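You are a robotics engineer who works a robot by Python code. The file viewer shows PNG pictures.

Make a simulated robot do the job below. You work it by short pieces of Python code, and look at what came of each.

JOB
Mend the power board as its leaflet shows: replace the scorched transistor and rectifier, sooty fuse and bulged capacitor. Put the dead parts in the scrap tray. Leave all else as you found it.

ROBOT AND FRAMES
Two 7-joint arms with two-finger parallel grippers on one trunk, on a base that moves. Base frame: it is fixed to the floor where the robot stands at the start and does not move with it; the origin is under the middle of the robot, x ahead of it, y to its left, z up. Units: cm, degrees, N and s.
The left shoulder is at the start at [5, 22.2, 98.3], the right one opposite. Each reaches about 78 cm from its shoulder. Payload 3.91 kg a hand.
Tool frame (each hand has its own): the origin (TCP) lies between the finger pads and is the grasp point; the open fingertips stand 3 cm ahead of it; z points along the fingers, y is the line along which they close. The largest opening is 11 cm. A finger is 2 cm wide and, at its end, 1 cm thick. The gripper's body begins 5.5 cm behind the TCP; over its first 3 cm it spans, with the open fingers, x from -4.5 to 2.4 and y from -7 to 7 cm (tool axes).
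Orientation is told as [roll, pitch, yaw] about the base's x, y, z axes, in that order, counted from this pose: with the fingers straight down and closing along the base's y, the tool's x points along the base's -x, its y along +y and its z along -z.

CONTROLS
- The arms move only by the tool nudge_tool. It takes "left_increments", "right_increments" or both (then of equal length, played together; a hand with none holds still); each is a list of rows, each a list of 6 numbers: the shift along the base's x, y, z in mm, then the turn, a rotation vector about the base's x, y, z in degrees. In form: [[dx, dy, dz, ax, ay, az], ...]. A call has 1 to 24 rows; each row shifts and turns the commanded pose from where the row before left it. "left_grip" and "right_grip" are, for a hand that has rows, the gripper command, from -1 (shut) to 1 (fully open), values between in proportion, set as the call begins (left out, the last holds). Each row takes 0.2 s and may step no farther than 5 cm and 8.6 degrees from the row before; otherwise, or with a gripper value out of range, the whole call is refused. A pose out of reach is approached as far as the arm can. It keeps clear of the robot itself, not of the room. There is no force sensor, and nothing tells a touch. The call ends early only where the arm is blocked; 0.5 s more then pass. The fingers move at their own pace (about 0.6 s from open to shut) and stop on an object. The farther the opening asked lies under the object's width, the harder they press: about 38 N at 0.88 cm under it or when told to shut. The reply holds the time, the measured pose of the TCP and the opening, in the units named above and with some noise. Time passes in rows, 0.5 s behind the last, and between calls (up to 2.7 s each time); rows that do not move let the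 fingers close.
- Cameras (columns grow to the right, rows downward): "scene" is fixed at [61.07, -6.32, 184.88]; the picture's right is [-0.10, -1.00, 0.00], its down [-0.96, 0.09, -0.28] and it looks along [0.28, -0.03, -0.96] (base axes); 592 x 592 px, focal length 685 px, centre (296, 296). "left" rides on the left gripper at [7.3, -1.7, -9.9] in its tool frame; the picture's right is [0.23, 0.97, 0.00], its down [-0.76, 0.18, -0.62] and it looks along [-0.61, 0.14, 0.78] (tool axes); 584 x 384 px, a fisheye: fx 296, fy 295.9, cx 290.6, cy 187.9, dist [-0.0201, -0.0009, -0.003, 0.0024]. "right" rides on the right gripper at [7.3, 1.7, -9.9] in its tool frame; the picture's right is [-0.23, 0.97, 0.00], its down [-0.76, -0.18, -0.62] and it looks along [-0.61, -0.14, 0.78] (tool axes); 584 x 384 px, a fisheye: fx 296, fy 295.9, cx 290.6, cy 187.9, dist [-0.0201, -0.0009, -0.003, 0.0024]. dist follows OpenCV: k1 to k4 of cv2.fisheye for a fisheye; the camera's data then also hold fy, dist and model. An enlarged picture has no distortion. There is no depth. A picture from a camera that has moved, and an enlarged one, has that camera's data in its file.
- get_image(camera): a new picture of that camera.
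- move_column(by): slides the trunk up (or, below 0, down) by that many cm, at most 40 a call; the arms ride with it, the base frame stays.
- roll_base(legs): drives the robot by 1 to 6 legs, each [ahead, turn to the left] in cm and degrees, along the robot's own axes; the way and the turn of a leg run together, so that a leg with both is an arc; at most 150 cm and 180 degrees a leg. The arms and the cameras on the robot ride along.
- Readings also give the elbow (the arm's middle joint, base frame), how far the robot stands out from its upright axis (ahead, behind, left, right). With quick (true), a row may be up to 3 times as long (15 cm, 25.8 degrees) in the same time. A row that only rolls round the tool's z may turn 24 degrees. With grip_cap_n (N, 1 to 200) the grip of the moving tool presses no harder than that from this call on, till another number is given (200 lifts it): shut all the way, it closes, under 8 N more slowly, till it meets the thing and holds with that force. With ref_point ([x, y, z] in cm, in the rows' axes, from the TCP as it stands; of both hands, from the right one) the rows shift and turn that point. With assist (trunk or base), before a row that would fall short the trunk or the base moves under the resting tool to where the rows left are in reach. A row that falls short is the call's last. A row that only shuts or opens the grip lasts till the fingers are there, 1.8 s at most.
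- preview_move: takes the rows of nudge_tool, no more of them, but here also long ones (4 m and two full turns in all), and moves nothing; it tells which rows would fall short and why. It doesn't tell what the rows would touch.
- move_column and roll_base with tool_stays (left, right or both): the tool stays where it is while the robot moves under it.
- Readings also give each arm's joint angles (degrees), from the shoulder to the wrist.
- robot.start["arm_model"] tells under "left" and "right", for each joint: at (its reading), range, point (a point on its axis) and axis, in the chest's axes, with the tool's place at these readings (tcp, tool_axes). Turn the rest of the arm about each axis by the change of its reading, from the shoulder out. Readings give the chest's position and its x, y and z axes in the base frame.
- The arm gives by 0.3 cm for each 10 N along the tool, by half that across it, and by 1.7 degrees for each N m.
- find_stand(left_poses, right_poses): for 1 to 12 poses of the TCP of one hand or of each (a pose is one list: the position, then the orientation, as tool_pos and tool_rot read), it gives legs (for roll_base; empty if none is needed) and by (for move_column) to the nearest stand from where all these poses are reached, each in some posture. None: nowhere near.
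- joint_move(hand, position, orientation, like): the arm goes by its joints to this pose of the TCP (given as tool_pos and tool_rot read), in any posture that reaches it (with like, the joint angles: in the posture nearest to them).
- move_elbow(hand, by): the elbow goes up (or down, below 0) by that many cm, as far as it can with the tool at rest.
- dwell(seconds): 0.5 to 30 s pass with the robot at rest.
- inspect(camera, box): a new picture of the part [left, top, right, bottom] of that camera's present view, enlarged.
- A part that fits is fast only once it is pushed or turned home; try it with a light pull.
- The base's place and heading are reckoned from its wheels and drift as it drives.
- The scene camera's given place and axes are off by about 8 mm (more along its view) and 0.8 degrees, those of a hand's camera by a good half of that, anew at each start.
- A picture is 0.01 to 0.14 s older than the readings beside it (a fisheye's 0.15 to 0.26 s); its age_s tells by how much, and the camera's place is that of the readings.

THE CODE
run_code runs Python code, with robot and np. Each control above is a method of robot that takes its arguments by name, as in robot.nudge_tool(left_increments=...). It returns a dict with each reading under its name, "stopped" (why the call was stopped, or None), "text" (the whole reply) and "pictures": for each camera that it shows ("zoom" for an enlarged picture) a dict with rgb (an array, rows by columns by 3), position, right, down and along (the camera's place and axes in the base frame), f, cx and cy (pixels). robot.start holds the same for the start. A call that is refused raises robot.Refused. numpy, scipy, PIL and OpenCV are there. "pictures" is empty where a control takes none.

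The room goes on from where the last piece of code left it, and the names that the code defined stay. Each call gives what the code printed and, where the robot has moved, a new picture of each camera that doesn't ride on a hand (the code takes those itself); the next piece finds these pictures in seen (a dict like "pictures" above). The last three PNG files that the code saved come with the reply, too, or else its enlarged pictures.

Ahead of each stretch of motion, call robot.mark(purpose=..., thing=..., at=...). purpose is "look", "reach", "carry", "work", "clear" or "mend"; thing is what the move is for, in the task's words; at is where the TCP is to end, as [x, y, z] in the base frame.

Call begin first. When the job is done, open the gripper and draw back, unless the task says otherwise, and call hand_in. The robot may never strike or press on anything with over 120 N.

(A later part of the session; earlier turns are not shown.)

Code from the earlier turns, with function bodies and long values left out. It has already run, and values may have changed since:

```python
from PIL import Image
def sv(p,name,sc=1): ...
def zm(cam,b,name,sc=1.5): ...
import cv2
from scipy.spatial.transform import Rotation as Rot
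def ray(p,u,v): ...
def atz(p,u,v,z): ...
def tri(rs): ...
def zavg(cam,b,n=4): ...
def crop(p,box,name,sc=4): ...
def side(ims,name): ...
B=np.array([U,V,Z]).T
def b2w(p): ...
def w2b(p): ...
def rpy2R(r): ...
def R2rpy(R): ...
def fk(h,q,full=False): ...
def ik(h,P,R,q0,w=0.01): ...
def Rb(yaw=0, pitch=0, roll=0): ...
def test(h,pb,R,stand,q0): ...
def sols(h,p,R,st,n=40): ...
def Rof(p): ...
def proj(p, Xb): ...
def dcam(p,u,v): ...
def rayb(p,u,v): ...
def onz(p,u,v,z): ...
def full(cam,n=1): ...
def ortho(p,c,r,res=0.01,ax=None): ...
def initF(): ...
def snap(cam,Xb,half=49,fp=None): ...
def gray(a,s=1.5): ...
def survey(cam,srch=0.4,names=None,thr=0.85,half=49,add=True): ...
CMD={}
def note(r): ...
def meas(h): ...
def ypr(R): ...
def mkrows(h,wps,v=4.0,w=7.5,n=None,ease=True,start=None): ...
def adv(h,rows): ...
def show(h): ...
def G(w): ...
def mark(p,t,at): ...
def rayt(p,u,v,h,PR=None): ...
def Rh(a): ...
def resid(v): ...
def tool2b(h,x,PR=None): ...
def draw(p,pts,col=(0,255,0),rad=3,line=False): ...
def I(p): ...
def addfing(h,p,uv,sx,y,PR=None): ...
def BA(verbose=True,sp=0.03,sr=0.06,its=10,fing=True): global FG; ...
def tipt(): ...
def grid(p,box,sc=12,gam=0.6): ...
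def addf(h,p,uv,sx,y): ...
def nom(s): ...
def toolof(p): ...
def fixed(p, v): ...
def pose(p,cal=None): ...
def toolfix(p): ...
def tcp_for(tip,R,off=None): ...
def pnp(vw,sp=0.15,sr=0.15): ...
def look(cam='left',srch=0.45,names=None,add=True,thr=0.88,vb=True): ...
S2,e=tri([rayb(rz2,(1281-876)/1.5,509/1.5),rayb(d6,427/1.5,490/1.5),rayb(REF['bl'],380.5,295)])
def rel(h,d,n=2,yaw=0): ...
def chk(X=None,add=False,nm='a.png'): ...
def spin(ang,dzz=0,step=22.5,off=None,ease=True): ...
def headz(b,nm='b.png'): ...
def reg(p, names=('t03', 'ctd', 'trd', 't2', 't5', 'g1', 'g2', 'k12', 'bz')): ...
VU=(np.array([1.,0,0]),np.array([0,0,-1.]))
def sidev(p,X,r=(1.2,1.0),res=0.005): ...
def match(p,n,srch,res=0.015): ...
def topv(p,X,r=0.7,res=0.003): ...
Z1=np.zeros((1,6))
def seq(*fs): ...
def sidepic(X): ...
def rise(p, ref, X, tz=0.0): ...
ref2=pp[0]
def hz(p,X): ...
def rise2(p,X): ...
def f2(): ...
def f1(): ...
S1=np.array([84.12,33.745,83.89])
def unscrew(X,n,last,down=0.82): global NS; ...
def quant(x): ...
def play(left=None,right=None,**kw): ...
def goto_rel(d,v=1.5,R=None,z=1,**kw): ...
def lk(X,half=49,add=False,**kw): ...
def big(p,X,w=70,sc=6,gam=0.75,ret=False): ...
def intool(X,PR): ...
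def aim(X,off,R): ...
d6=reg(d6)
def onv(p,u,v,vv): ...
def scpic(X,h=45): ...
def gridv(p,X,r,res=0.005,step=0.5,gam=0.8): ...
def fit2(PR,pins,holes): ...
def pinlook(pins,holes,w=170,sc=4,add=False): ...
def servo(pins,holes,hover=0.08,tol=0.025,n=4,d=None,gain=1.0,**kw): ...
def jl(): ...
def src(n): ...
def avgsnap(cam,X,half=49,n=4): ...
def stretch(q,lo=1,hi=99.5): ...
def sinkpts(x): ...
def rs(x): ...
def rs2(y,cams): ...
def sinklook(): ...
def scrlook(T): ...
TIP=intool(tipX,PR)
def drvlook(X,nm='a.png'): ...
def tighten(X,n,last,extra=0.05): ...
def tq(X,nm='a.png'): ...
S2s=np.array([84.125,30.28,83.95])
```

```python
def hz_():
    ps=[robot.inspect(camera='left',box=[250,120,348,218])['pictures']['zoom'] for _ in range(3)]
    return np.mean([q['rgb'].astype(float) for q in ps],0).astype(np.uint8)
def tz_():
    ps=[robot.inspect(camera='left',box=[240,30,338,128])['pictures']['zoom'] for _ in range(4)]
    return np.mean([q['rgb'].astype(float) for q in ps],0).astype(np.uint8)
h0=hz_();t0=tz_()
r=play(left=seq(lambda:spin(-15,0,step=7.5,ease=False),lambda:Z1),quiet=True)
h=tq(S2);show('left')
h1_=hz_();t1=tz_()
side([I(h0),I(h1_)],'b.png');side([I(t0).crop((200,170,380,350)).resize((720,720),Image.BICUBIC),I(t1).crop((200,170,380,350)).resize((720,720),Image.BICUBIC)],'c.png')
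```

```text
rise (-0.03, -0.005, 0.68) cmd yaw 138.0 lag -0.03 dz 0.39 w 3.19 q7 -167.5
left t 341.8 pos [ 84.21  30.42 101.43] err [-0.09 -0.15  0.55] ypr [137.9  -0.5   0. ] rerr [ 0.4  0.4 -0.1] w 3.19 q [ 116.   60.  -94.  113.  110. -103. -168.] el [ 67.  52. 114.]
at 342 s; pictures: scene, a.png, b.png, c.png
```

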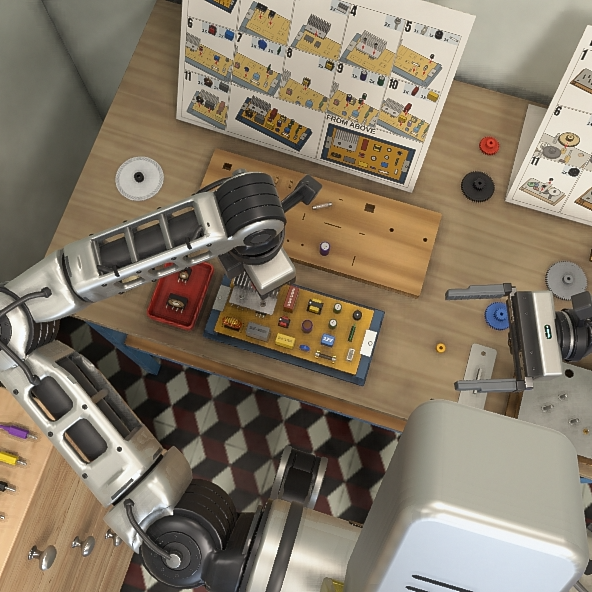

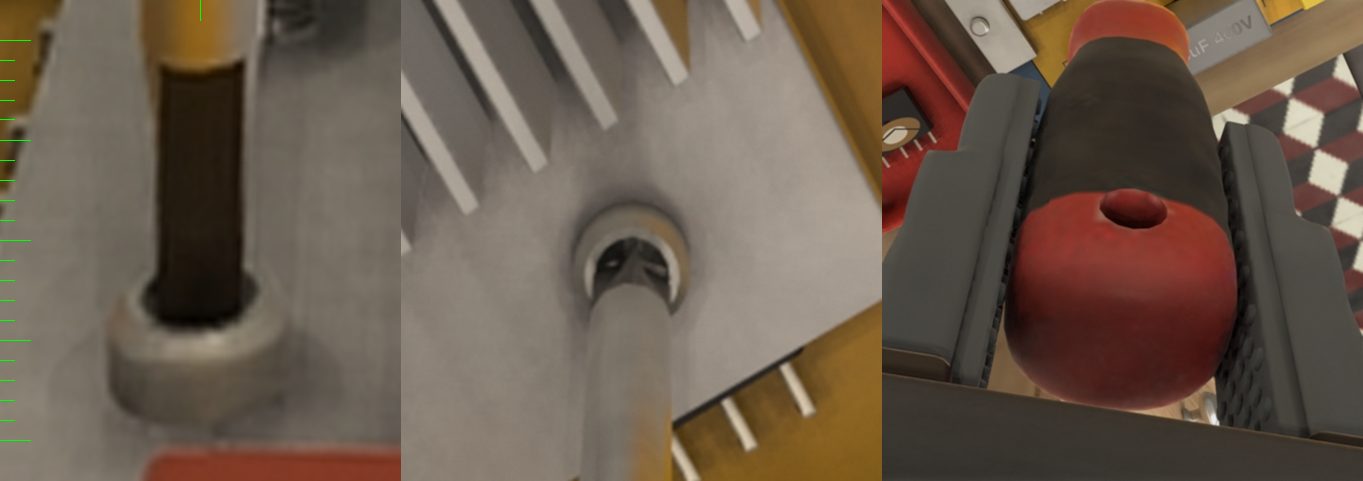

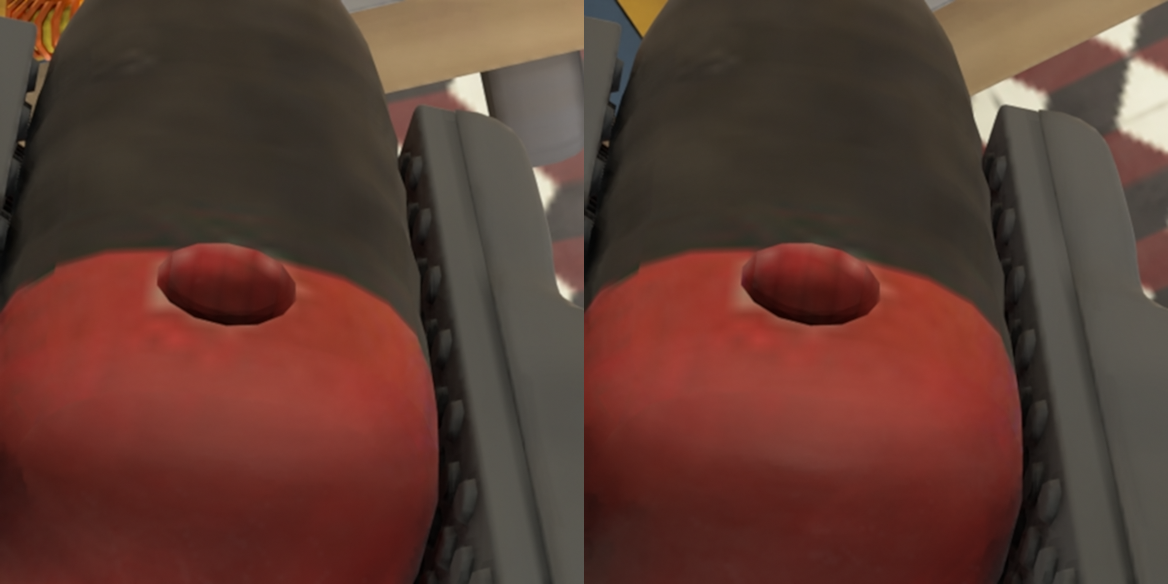

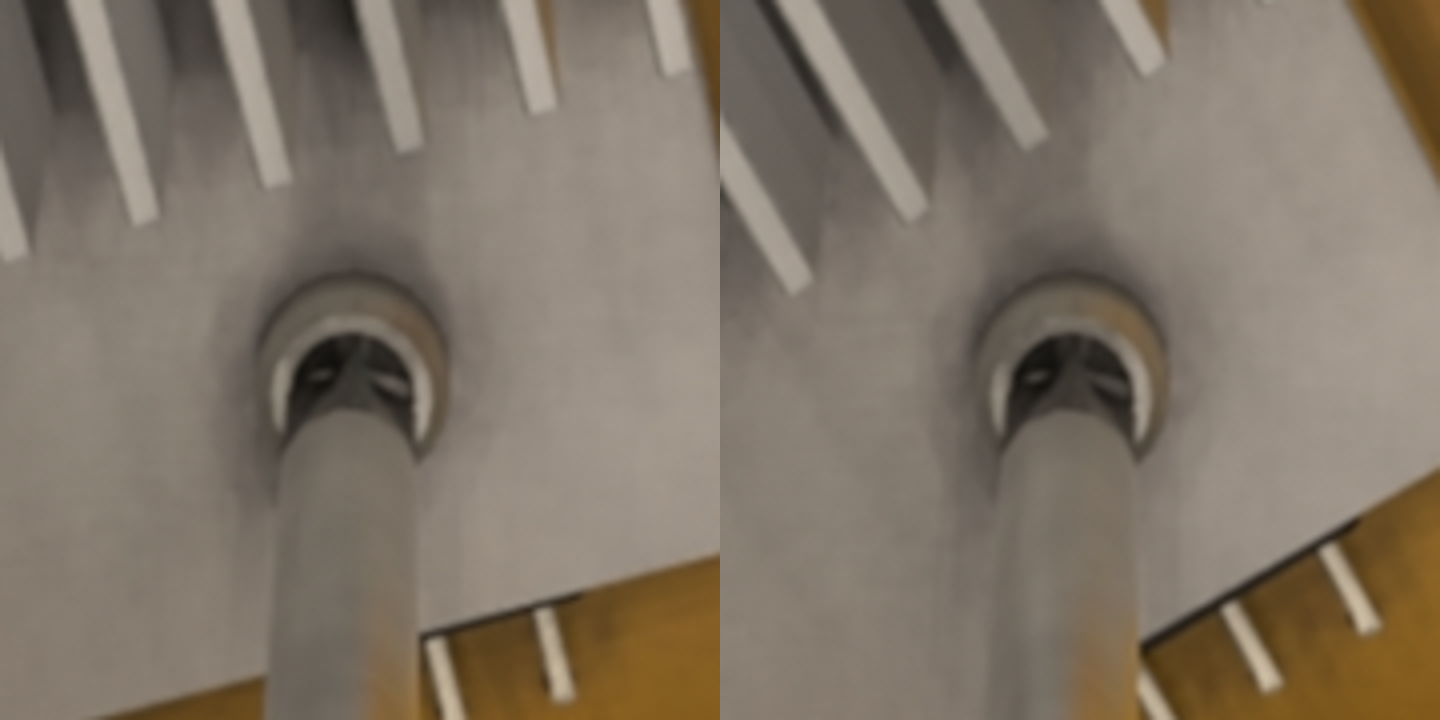

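```python
r=play(left=seq(lambda:rel('left',[0,0,1.0],1),lambda:spin(270,0,step=23.9),lambda:Z1),quiet=True)
p=reg(avgsnap('right',S2+[0,-2,0],49,6));print('lifted',rise2(p,S2))
vw,a,PR=lk(S2s,30);tp=tool2b('left',TIP,PR);print('tip rel',tp-S2s)
side([sidev(p,S2+[0,0,-.1],(0.7,0.7),0.0035),sidev(reg(ref2),S2+[0,0,-.1],(0.7,0.7),0.0035),gridv(a,S2s,0.6,0.003)],'b.png')
X=np.array([84.8,28.5,84.3])
Image.fromarray(np.vstack([np.array(sidev(p,X,(2.0,3.2),0.008)),np.array(sidev(reg(ref2),X,(2.0,3.2),0.008))])).save('a.png')
```

```text
lifted (-0.005, -0.005, 0.77)
left n 12 maxres ('nC', 0.005) N [ 0.12 -0.08  0.06 -0.05 -0.08  0.03] tool [ 84.263  30.329 102.074] [47.85  0.13 -0.03] vs cmd [-0.148 -0.117  0.194]
tip rel [0.008 0.025 0.359]
at 345 s; pictures: scene, b.png, a.png
```

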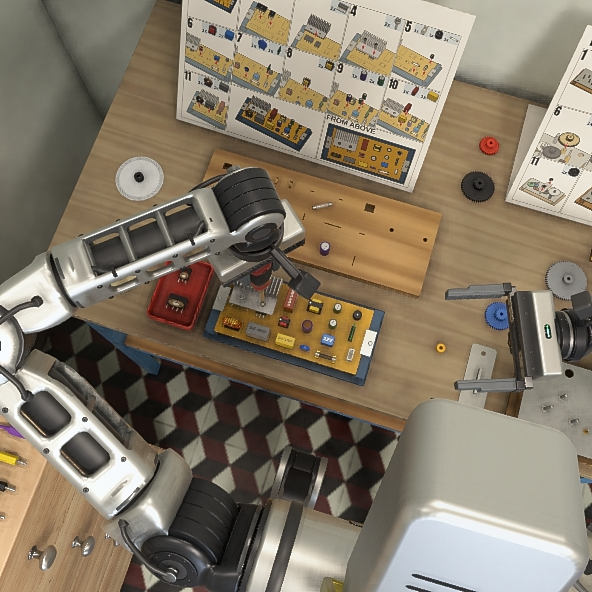

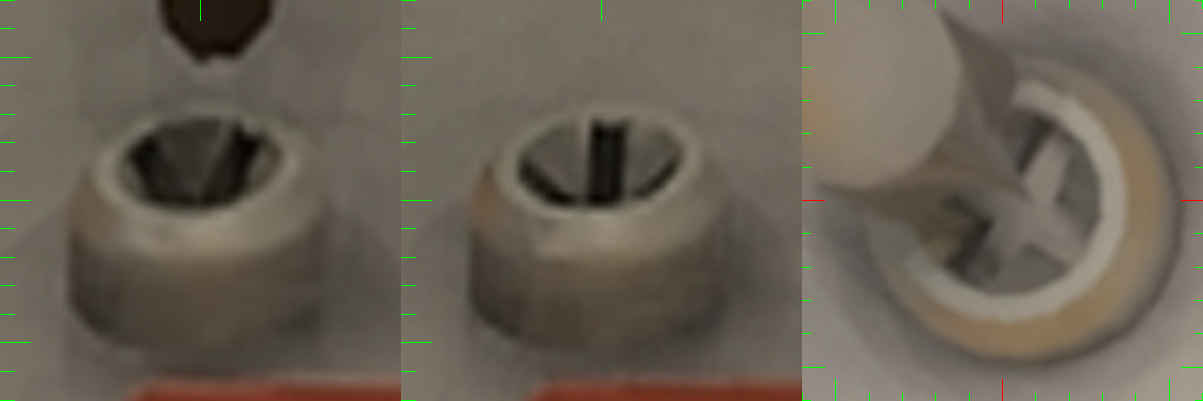

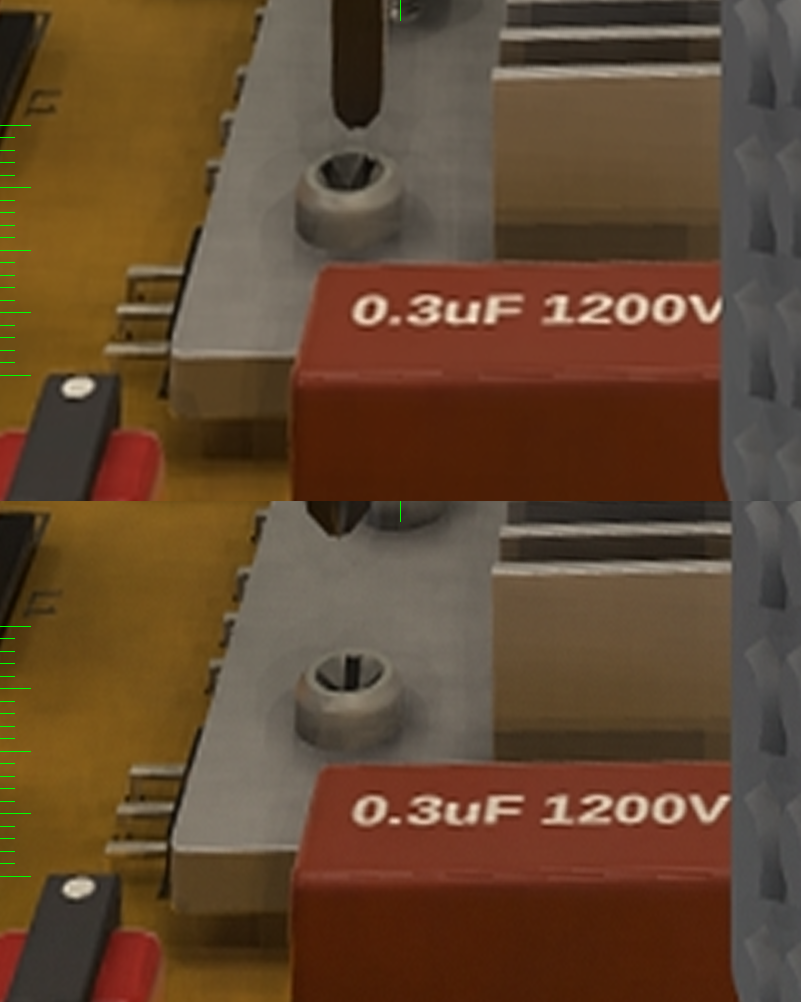

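```python
r0=reg(ref2)
X=np.array([85.3,32,83.52])
A_=ortho(p,X,(3.4,4.6),0.008,VU);B_=ortho(r0,X,(3.4,4.6),0.008,VU)
side([I(A_).crop((200,100,900,751)),I(B_).crop((200,100,900,751))],'a.png')
# local vertical shifts of patches between then and now
def shift(X,r=(0.25,0.25)):
    T=gray(ortho(r0,X,r,0.004,VU),2);Im=gray(ortho(p,X,(r[0]+.15,r[1]+.15),0.004,VU),2)
    c=cv2.matchTemplate(Im,T,cv2.TM_CCOEFF_NORMED);j,i=np.unravel_index(np.argmax(c),c.shape)
    return round(-(j-(c.shape[0]-1)/2)*.004,3),round((i-(c.shape[1]-1)/2)*.004,3),round(float(c[j,i]),2)
for nm,X in dict(nearcorner=[83.0,28.5,83.5],nearfin=[85.55,28.5,85.7],farcorner=[82.95,35.5,83.5],farfin=[85.5,35.4,85.7],lead=[82.25,29.72,82.8],rlead=[82.5,32.45,82.8],c3=[84.3,25.75,85.0],c2=[80.7,27.9,82.6]).items():
    print(nm,shift(np.array(X)))
a2=fixed(snap('left',np.array([84.8,31,83.5]),49),vw)
gridv(a2,np.array([84.0,31.5,83.52]),(2.6,4.4),0.008).save('b.png')
gridv(d6,np.array([84.0,31.5,83.52]),(2.6,4.4),0.008).save('c.png')
```

```text
nearcorner (np.float64(-0.032), np.float64(-0.004), 0.95)
nearfin (np.float64(-0.04), np.float64(0.0), 0.95)
farcorner (np.float64(0.068), np.float64(0.152), 0.97)
farfin (np.float64(-0.024), np.float64(-0.048), 0.99)
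lead (np.float64(-0.016), np.float64(-0.004), 0.95)
rlead (np.float64(-0.012), np.float64(-0.024), 0.97)
c3 (np.float64(-0.044), np.float64(-0.008), 0.98)
c2 (np.float64(-0.0), np.float64(0.004), 0.99)
at 345 s; pictures: a.png, b.png, c.png
```

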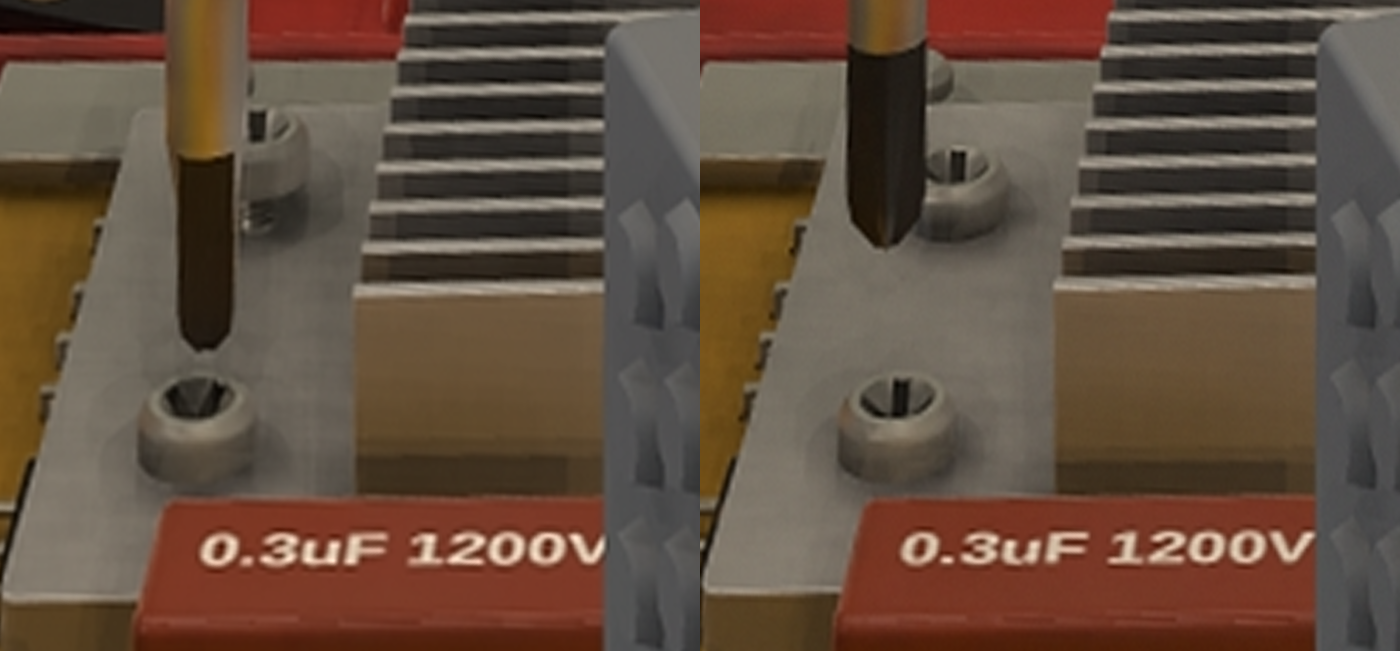

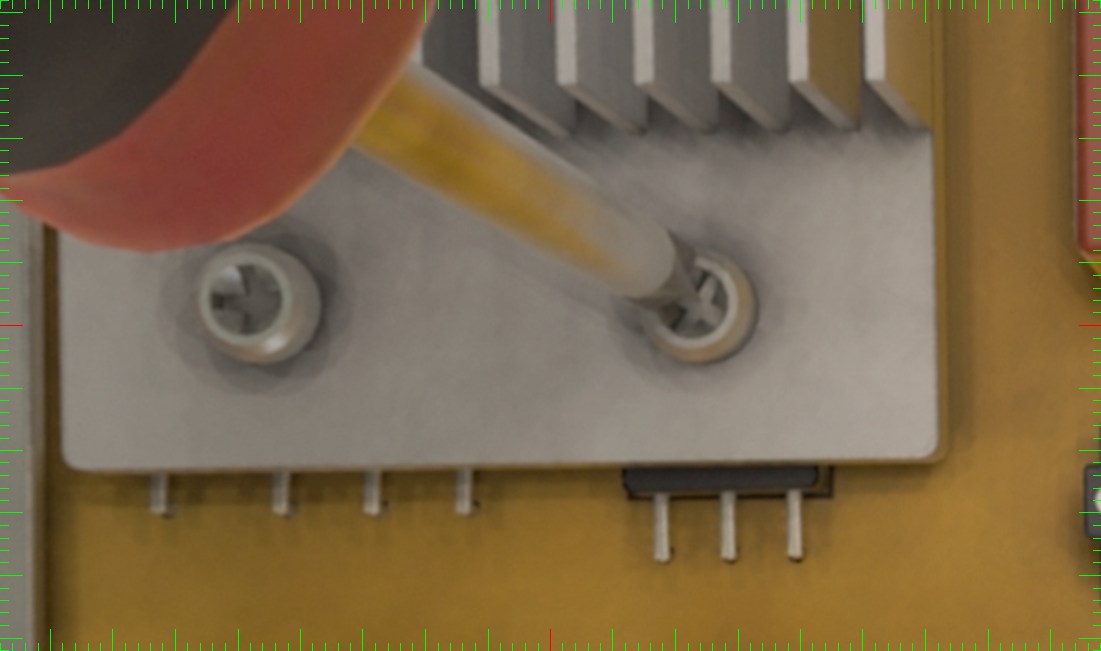

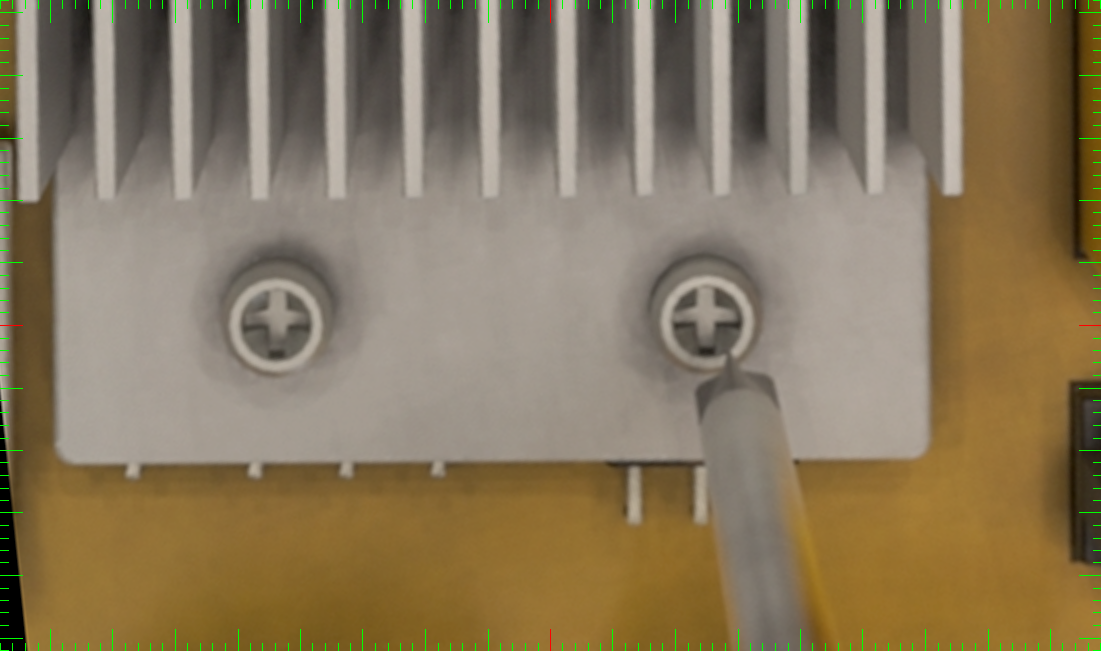

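```python
r=play(left=seq(lambda:rel('left',[0,0,-0.3],1,yaw=7),lambda:rel('left',[0,0,-0.7],2),lambda:Z1),quiet=True)
h0=hz_();t0=tz_();h=tq(S2)
r=play(left=seq(lambda:spin(-45,0,step=8,ease=False),lambda:Z1),quiet=True)
h=tq(S2);show('left')
h1_=hz_();t1=tz_()
def cmp2(h0,h1_,t0,t1):
    T=cv2.cvtColor(h0[230:340,140:320],cv2.COLOR_RGB2GRAY);c=cv2.matchTemplate(cv2.cvtColor(h1_,cv2.COLOR_RGB2GRAY)[200:370,60:400],T,cv2.TM_CCOEFF_NORMED);j,i=np.unravel_index(np.argmax(c),c.shape);print('handle shift px',i-80,j-30,round(float(c[j,i]),2))
    side([I(t0).crop((200,170,380,350)).resize((600,600),Image.BICUBIC),I(t1).crop((200,170,380,350)).resize((600,600),Image.BICUBIC)],'c.png')
cmp2(h0,h1_,t0,t1)
```

```text
rise (-0.03, -0.005, 0.69) cmd yaw 55.0 lag -0.36 dz 0.48 w 3.19 q7 104.0
rise (-0.035, -0.015, 0.7) cmd yaw 10.0 lag 0.28 dz 0.44 w 3.19 q7 60.8
left t 347.8 pos [ 84.42  30.33 101.47] err [ 0.04 -0.03  0.59] ypr [10.2  0.2 -0. ] rerr [-0.   0.2  0.2] w 3.19 q [ 134.   57. -116.  113.  116.  -93.   61.] el [ 65.  52. 118.]
handle shift px 0 0 0.95
at 348 s; pictures: scene, a.png, c.png
```

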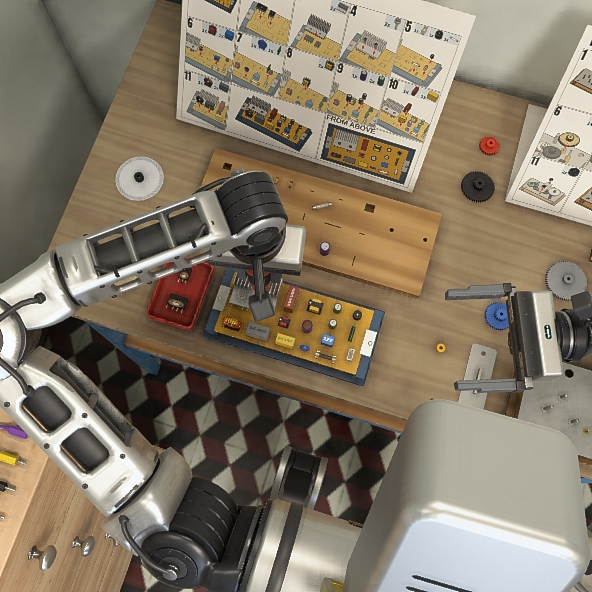

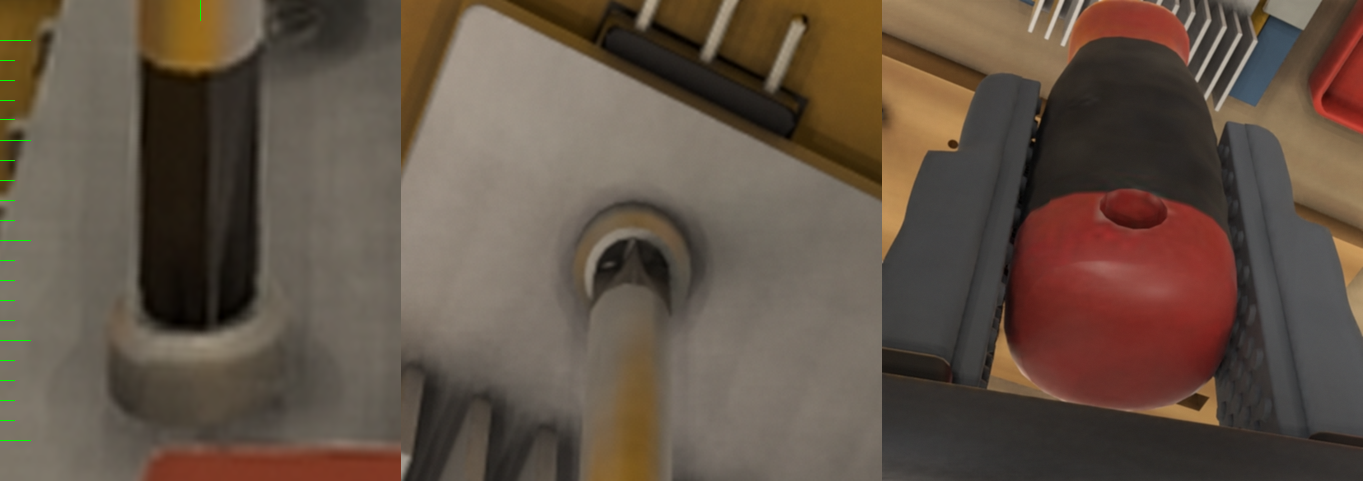

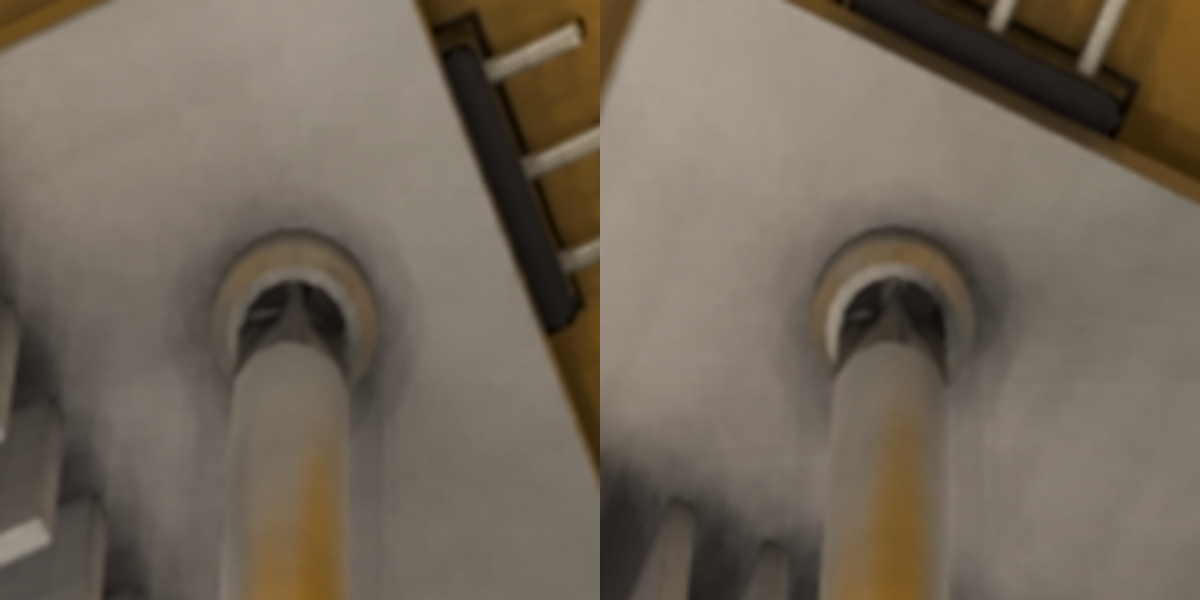

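```python
r=play(left=seq(lambda:spin(-45,0,step=8,ease=False),lambda:Z1),quiet=True)
h=tq(S2);show('left')
h1_=hz_();t1=tz_();cmp2(h0,h1_,t0,t1)
p=reg(avgsnap('right',S2+[0,-2,0],49,4))
for nm,X in dict(nearcorner=[83.0,28.5,83.5],nearfin=[85.55,28.5,85.7],farfin=[85.5,35.4,85.7],lead=[82.25,29.72,82.8],clamp=[81.5,35.9,82.8],c2=[80.7,27.9,82.6]).items():
    print(nm,shift(np.array(X)))
```

```text
rise (-0.035, -0.01, 0.67) cmd yaw -35.0 lag 0.29 dz 0.47 w 3.19 q7 16.9
left t 349.3 pos [ 84.17  30.2  101.46] err [-0.13 -0.11  0.58] ypr [-34.6   0.1  -0. ] rerr [0.  0.1 0.4] w 3.19 q [ 131.   58. -112.  113.  115.  -95.   17.] el [ 65.  52. 117.]
handle shift px -1 0 0.89
nearcorner (np.float64(-0.044), np.float64(0.008), 0.93)
nearfin (np.float64(-0.048), np.float64(0.016), 0.97)
farfin (np.float64(-0.028), np.float64(-0.044), 0.99)
lead (np.float64(-0.02), np.float64(0.008), 0.95)
clamp (np.float64(-0.0), np.float64(0.0), 0.99)
c2 (np.float64(-0.0), np.float64(0.0), 0.99)
at 349 s; pictures: scene, a.png, c.png
```

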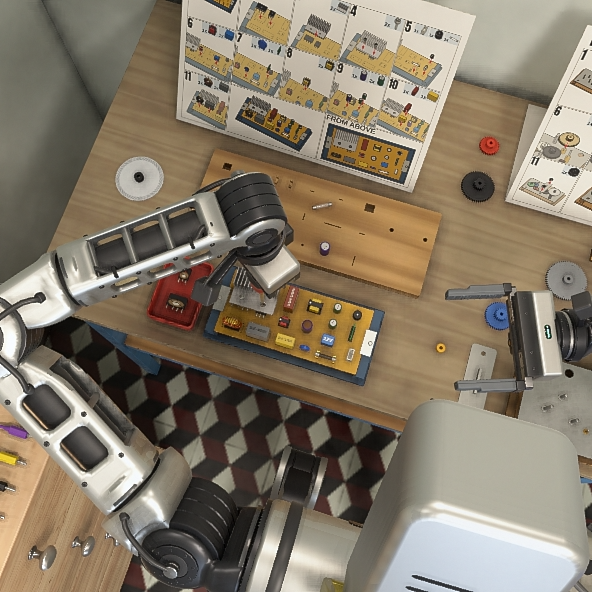

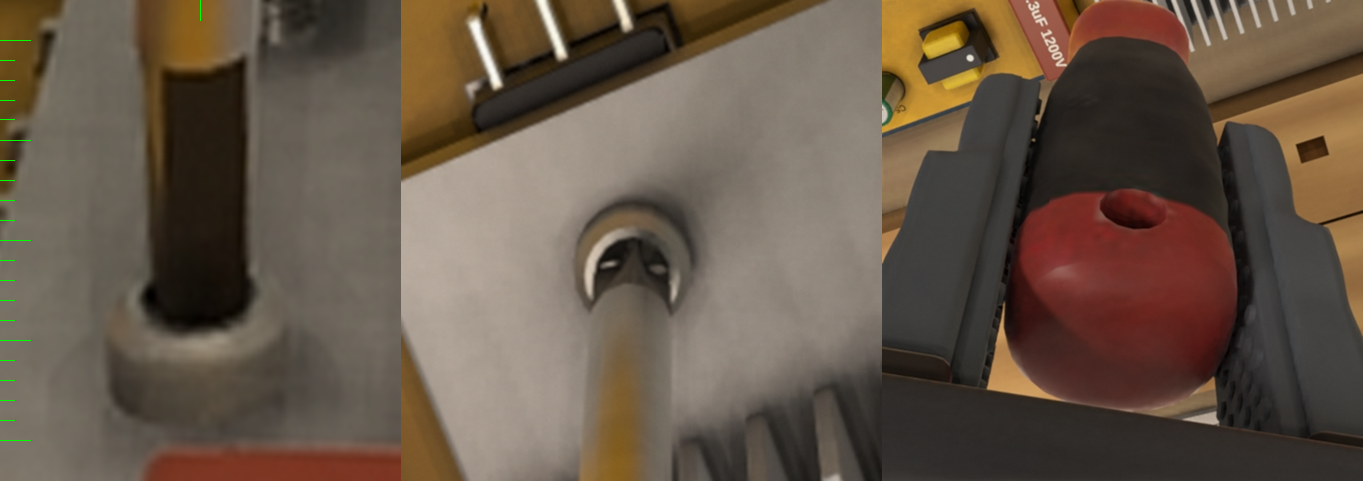

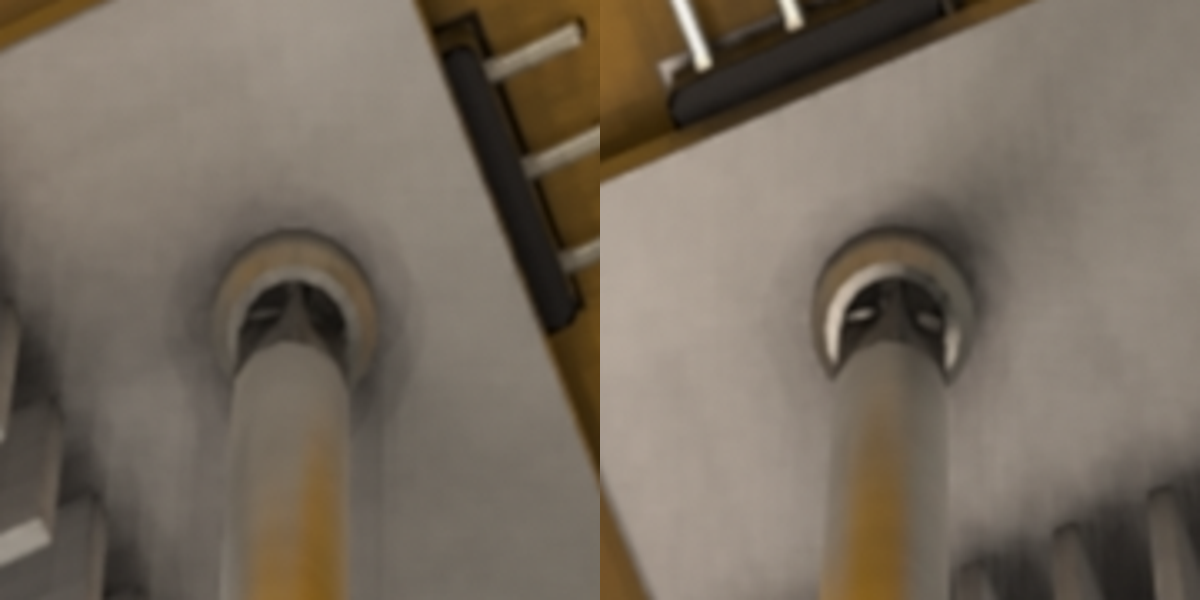

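```python
mark('work','heat sink screw',[84.1,33.7,102])
S1n=np.array([84.105,33.685,84.265])
def tipmove(d,yaw,n):
    P,R=CMD['left'];tip=P+B.T@R@TIP;R2=Rot.from_euler('z',yaw,degrees=True).as_matrix()@R
    return rel('left',tip+np.array(d)-B.T@R2@TIP-P,n,yaw=yaw)
r=play(left=seq(lambda:rel('left',[0,0,1.3],1),lambda:tipmove([-0.03,3.405,0],25,3),lambda:spin(100,0,step=23.9),lambda:Z1,lambda:Z1),quiet=True)
p=reg(avgsnap('right',S2+[0,-2,0],49,4));print('S2',rise2(p,S2),'S1',rise2(p,S1))
a,b,PR,tp=drvlook(S1n);gridv(a,S1n,0.6,0.002).save('b.png')
```

```text
S2 (-0.005, -0.005, 0.75) S1 (0.29, -0.045, 0.9)
left n 6 maxres ('rb', 0.007) N [ 0.03  0.03  0.09  0.   -0.02  0.17] tool [ 84.25   33.684 102.227] [89.91 -0.14 -0.14] vs cmd [-0.112 -0.228  0.047]
tip rel [ 0.099 -0.023  0.196]
at 352 s; pictures: scene, a.png, b.png
```

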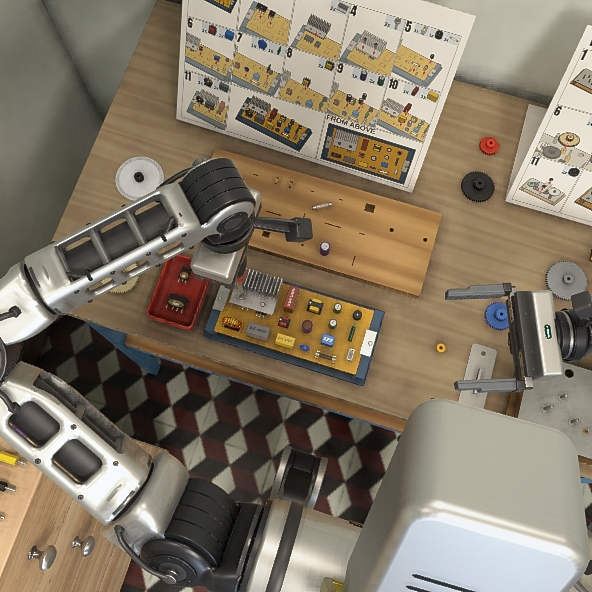

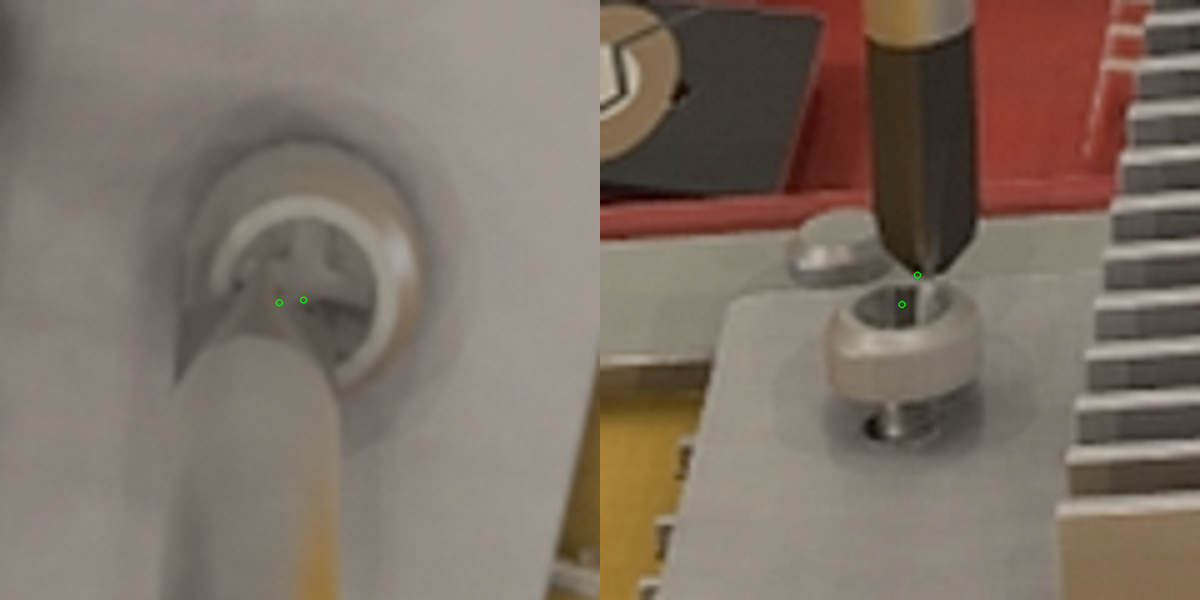

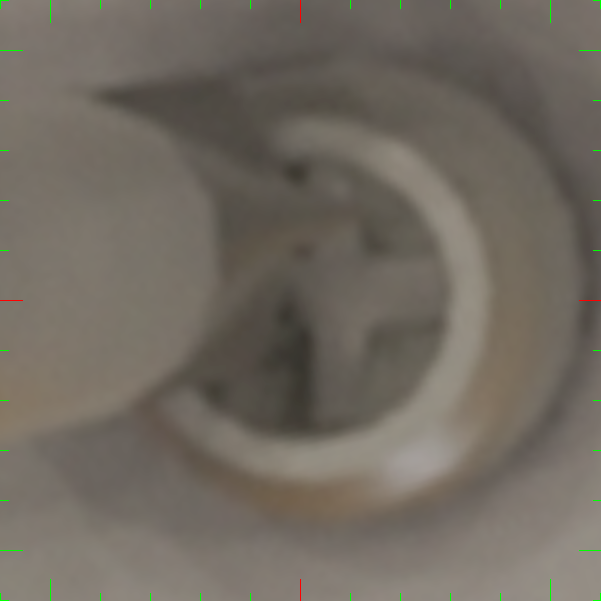

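```python
print('orig S1',rise2(reg(ref2),S1))
for nm,X in dict(nearcorner=[83.0,28.5,83.5],nearfin=[85.55,28.5,85.7],lead=[82.25,29.72,82.8]).items(): print(nm,shift(np.array(X)))
r=play(left=seq(lambda:rel('left',[-0.1,0.02,-0.15],1),lambda:rel('left',[0,0,-0.68],2),lambda:Z1),quiet=True)
a,b,PR,tp=drvlook(S1n,'b.png');print(rise2(sidepic(S1),S1))
if tp[2]-S1n[2]<-0.24:
    r=play(left=seq(lambda:spin(-270,0),lambda:Z1))
    p=sidepic(S1);h=rise2(p,S1);print(h);last=h[0];sidev(p,S1+[0,0,.3]).save('a.png')
```

```text
orig S1 (0.0, -0.055, 0.49)
nearcorner (np.float64(-0.036), np.float64(0.012), 0.92)
nearfin (np.float64(-0.048), np.float64(0.02), 0.98)
lead (np.float64(-0.024), np.float64(0.008), 0.91)
left n 6 maxres ('ra', 0.002) N [ 0.08  0.01 -0.01 -0.03  0.04 -0.  ] tool [ 84.124  33.72  101.726] [89.75 -0.07  0.01] vs cmd [-0.141 -0.216  0.376]
tip rel [-0.073 -0.007 -0.305]
(0.285, -0.045, 0.88)
left t 356.1 pos [ 84.06  33.76 101.75] err [-0.03 -0.19  0.4 ] ypr [179.7   0.   -0.1] rerr [ 0.1  0.  -0.3] w 3.19 q [ 124.   64. -102.  112.  111. -102. -133.] el [ 64.  53. 114.]
(0.23, -0.05, 0.89)
at 356 s; pictures: scene, b.png, a.png
```

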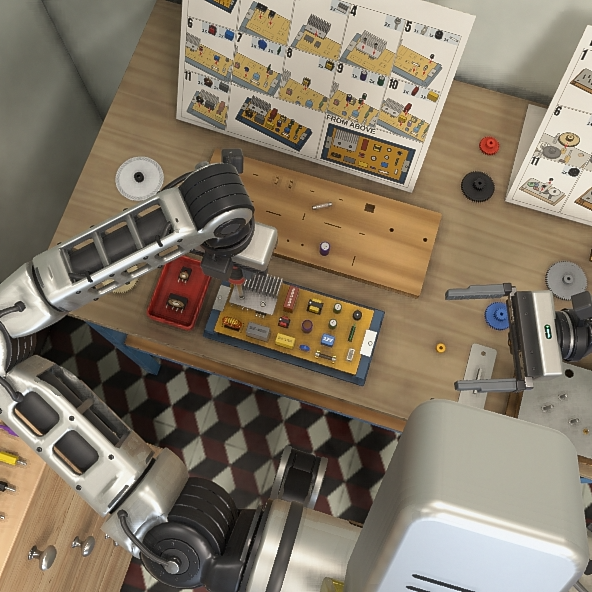

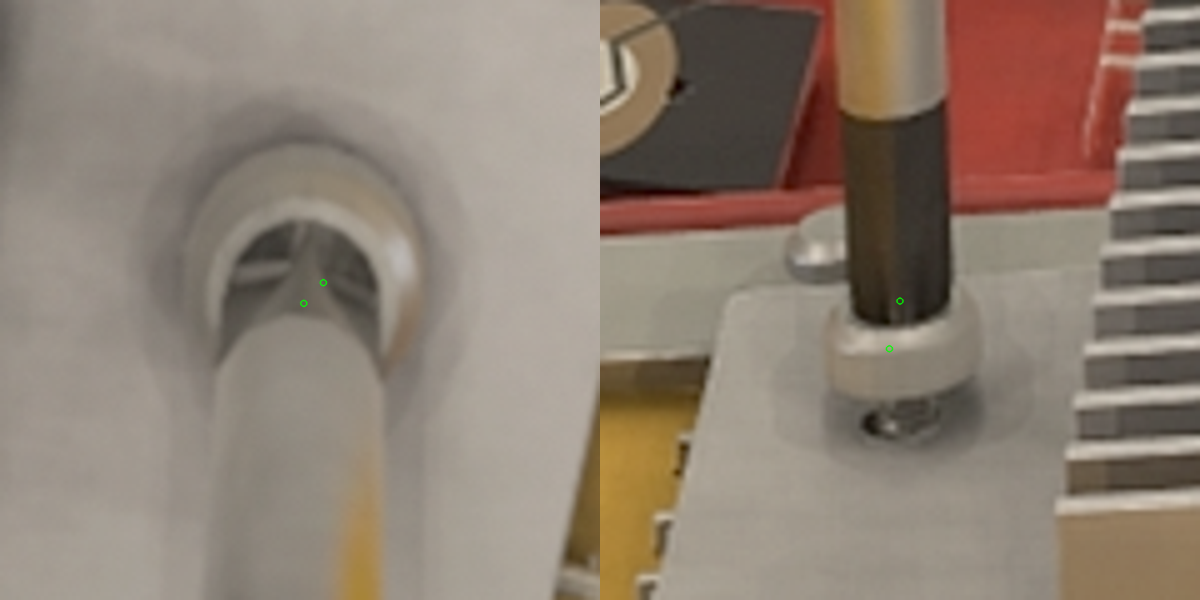

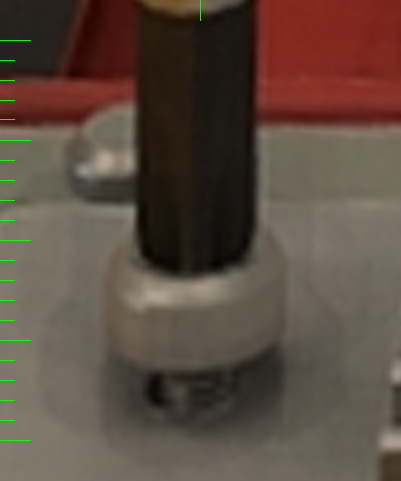

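```python
last=tighten(S1,5,last);print(last)
```

```text
lifted (0.24, -0.04, 0.9) [-0.09 -0.21  0.28]
turned (0.18, -0.04, 0.89) [-0.1  -0.08  0.35] [179.5  -0.2   0.1]
lifted (0.19, -0.04, 0.91) [-0.11 -0.19  0.14]
turned (0.125, -0.05, 0.9) [-0.06 -0.17  0.44] [179.8   0.    0. ]
lifted (0.14, -0.04, 0.91) [-0.05 -0.19  0.19]
turned (0.075, -0.045, 0.87) [-0.11 -0.06  0.48] [179.6   0.    0.2]
lifted (0.085, -0.05, 0.88) [ 0.01 -0.15  0.09]
turned (0.025, -0.055, 0.81) [-0.26 -0.2   0.4 ] [179.6   0.3   0.1]
lifted (0.04, -0.06, 0.84) [-0.   -0.21  0.44]
turned (-0.015, -0.07, 0.68) [-0.09 -0.16  0.41] [179.8   0.1   0. ]
-0.015
at 390 s; pictures: scene, a.png
```

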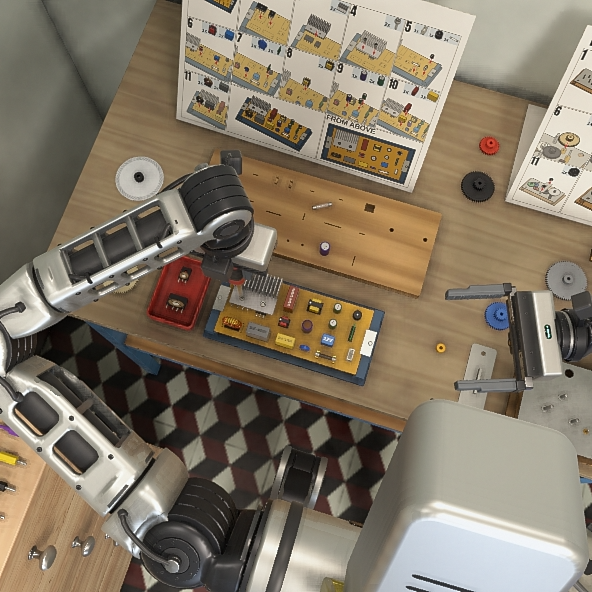

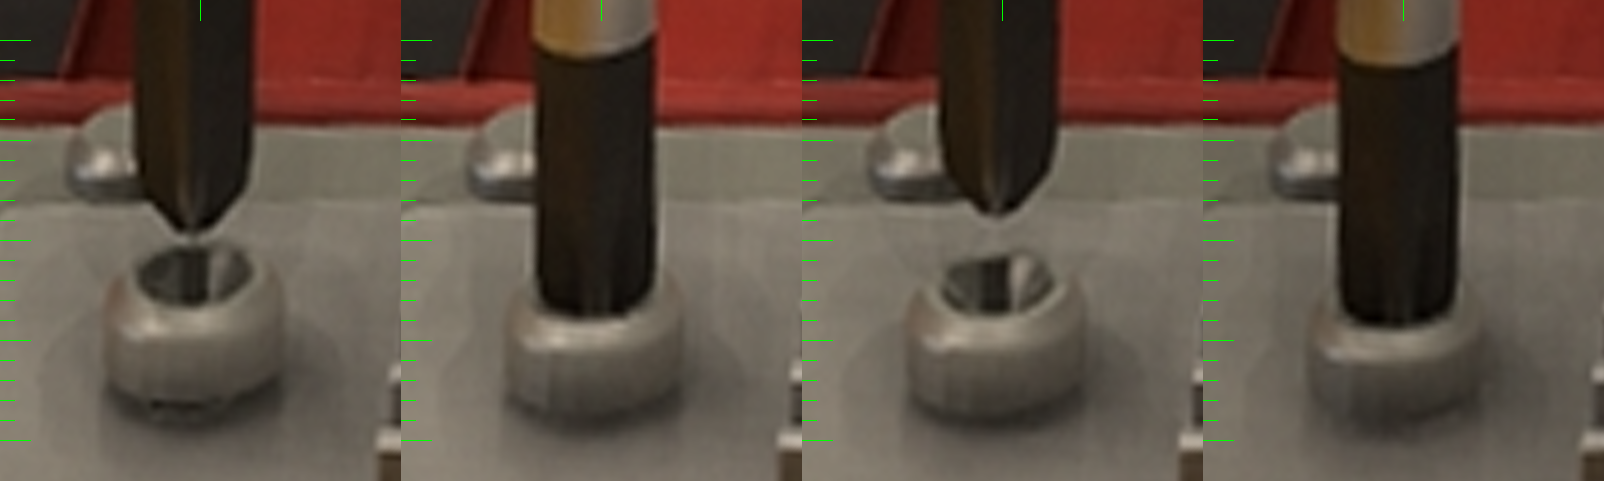

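```python
r=play(left=seq(lambda:rel('left',[0,0,0.82],1),lambda:spin(270,0,step=23.9),lambda:Z1),quiet=True)
p=reg(avgsnap('right',S2+[0,-2,0],49,6));print('S1',rise2(p,S1),'S2',rise2(p,S2))
for nm,X in dict(S1head=[84.3,33.68,83.65],S2head=[84.13,30.28,83.6],nearfin=[85.55,28.5,85.7],farfin=[85.5,35.4,85.7],clamp=[81.5,35.9,82.8]).items(): print(nm,shift(np.array(X),(0.3,0.3)))
side([sidev(p,S1+[0,0,-.1],(0.7,0.7),0.003),sidev(r0,S1+[0,0,-.1],(0.7,0.7),0.003)],'a.png')
```

```text
S1 (0.0, -0.075, 0.71) S2 (-0.01, -0.005, 0.74)
S1head (np.float64(0.012), np.float64(-0.028), 0.94)
S2head (np.float64(-0.016), np.float64(0.04), 0.86)
nearfin (np.float64(-0.048), np.float64(0.016), 0.98)
farfin (np.float64(-0.024), np.float64(-0.044), 0.98)
clamp (np.float64(-0.008), np.float64(-0.008), 0.99)
at 393 s; pictures: scene, a.png
```

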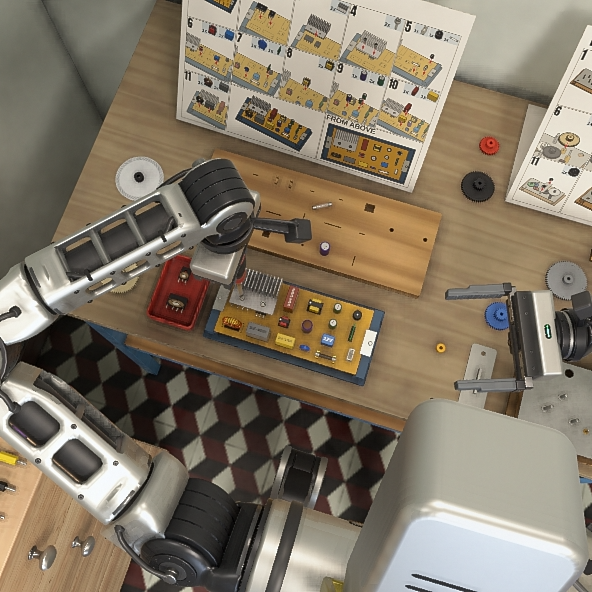

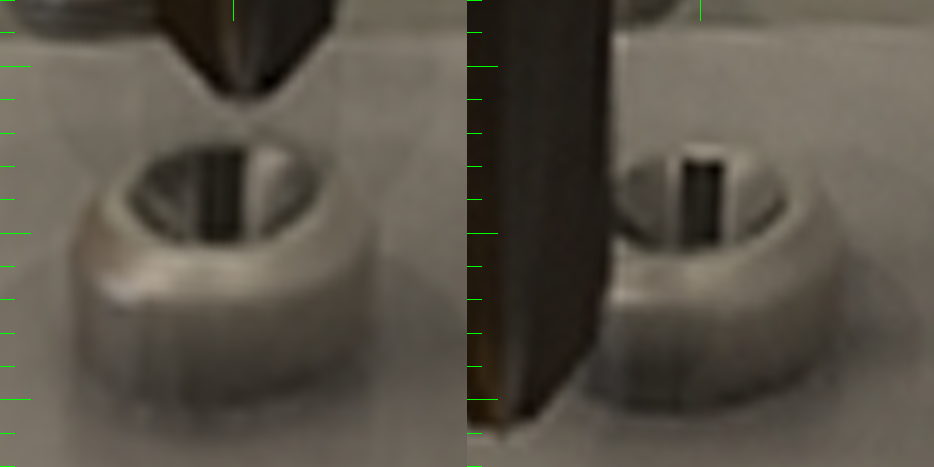

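```python
r=play(left=seq(lambda:rel('left',[0,0,-0.9],2),lambda:Z1,lambda:spin(-150,0),lambda:spin(-75,0,step=8.4,ease=False),lambda:Z1),quiet=True)
h=tq(S1);show('left')
```

```text
rise (-0.05, -0.115, 0.52) cmd yaw -135.0 lag -0.22 dz 0.34 w 3.19 q7 -87.1
left t 397.7 pos [ 83.98  33.67 101.43] err [-0.07 -0.21  0.41] ypr [-135.1    0.1    0. ] rerr [ 0.1 -0.  -0.1] w 3.19 q [ 125.   64. -104.  113.  111. -101.  -87.] el [ 64.  53. 114.]
at 398 s; pictures: scene, a.png
```

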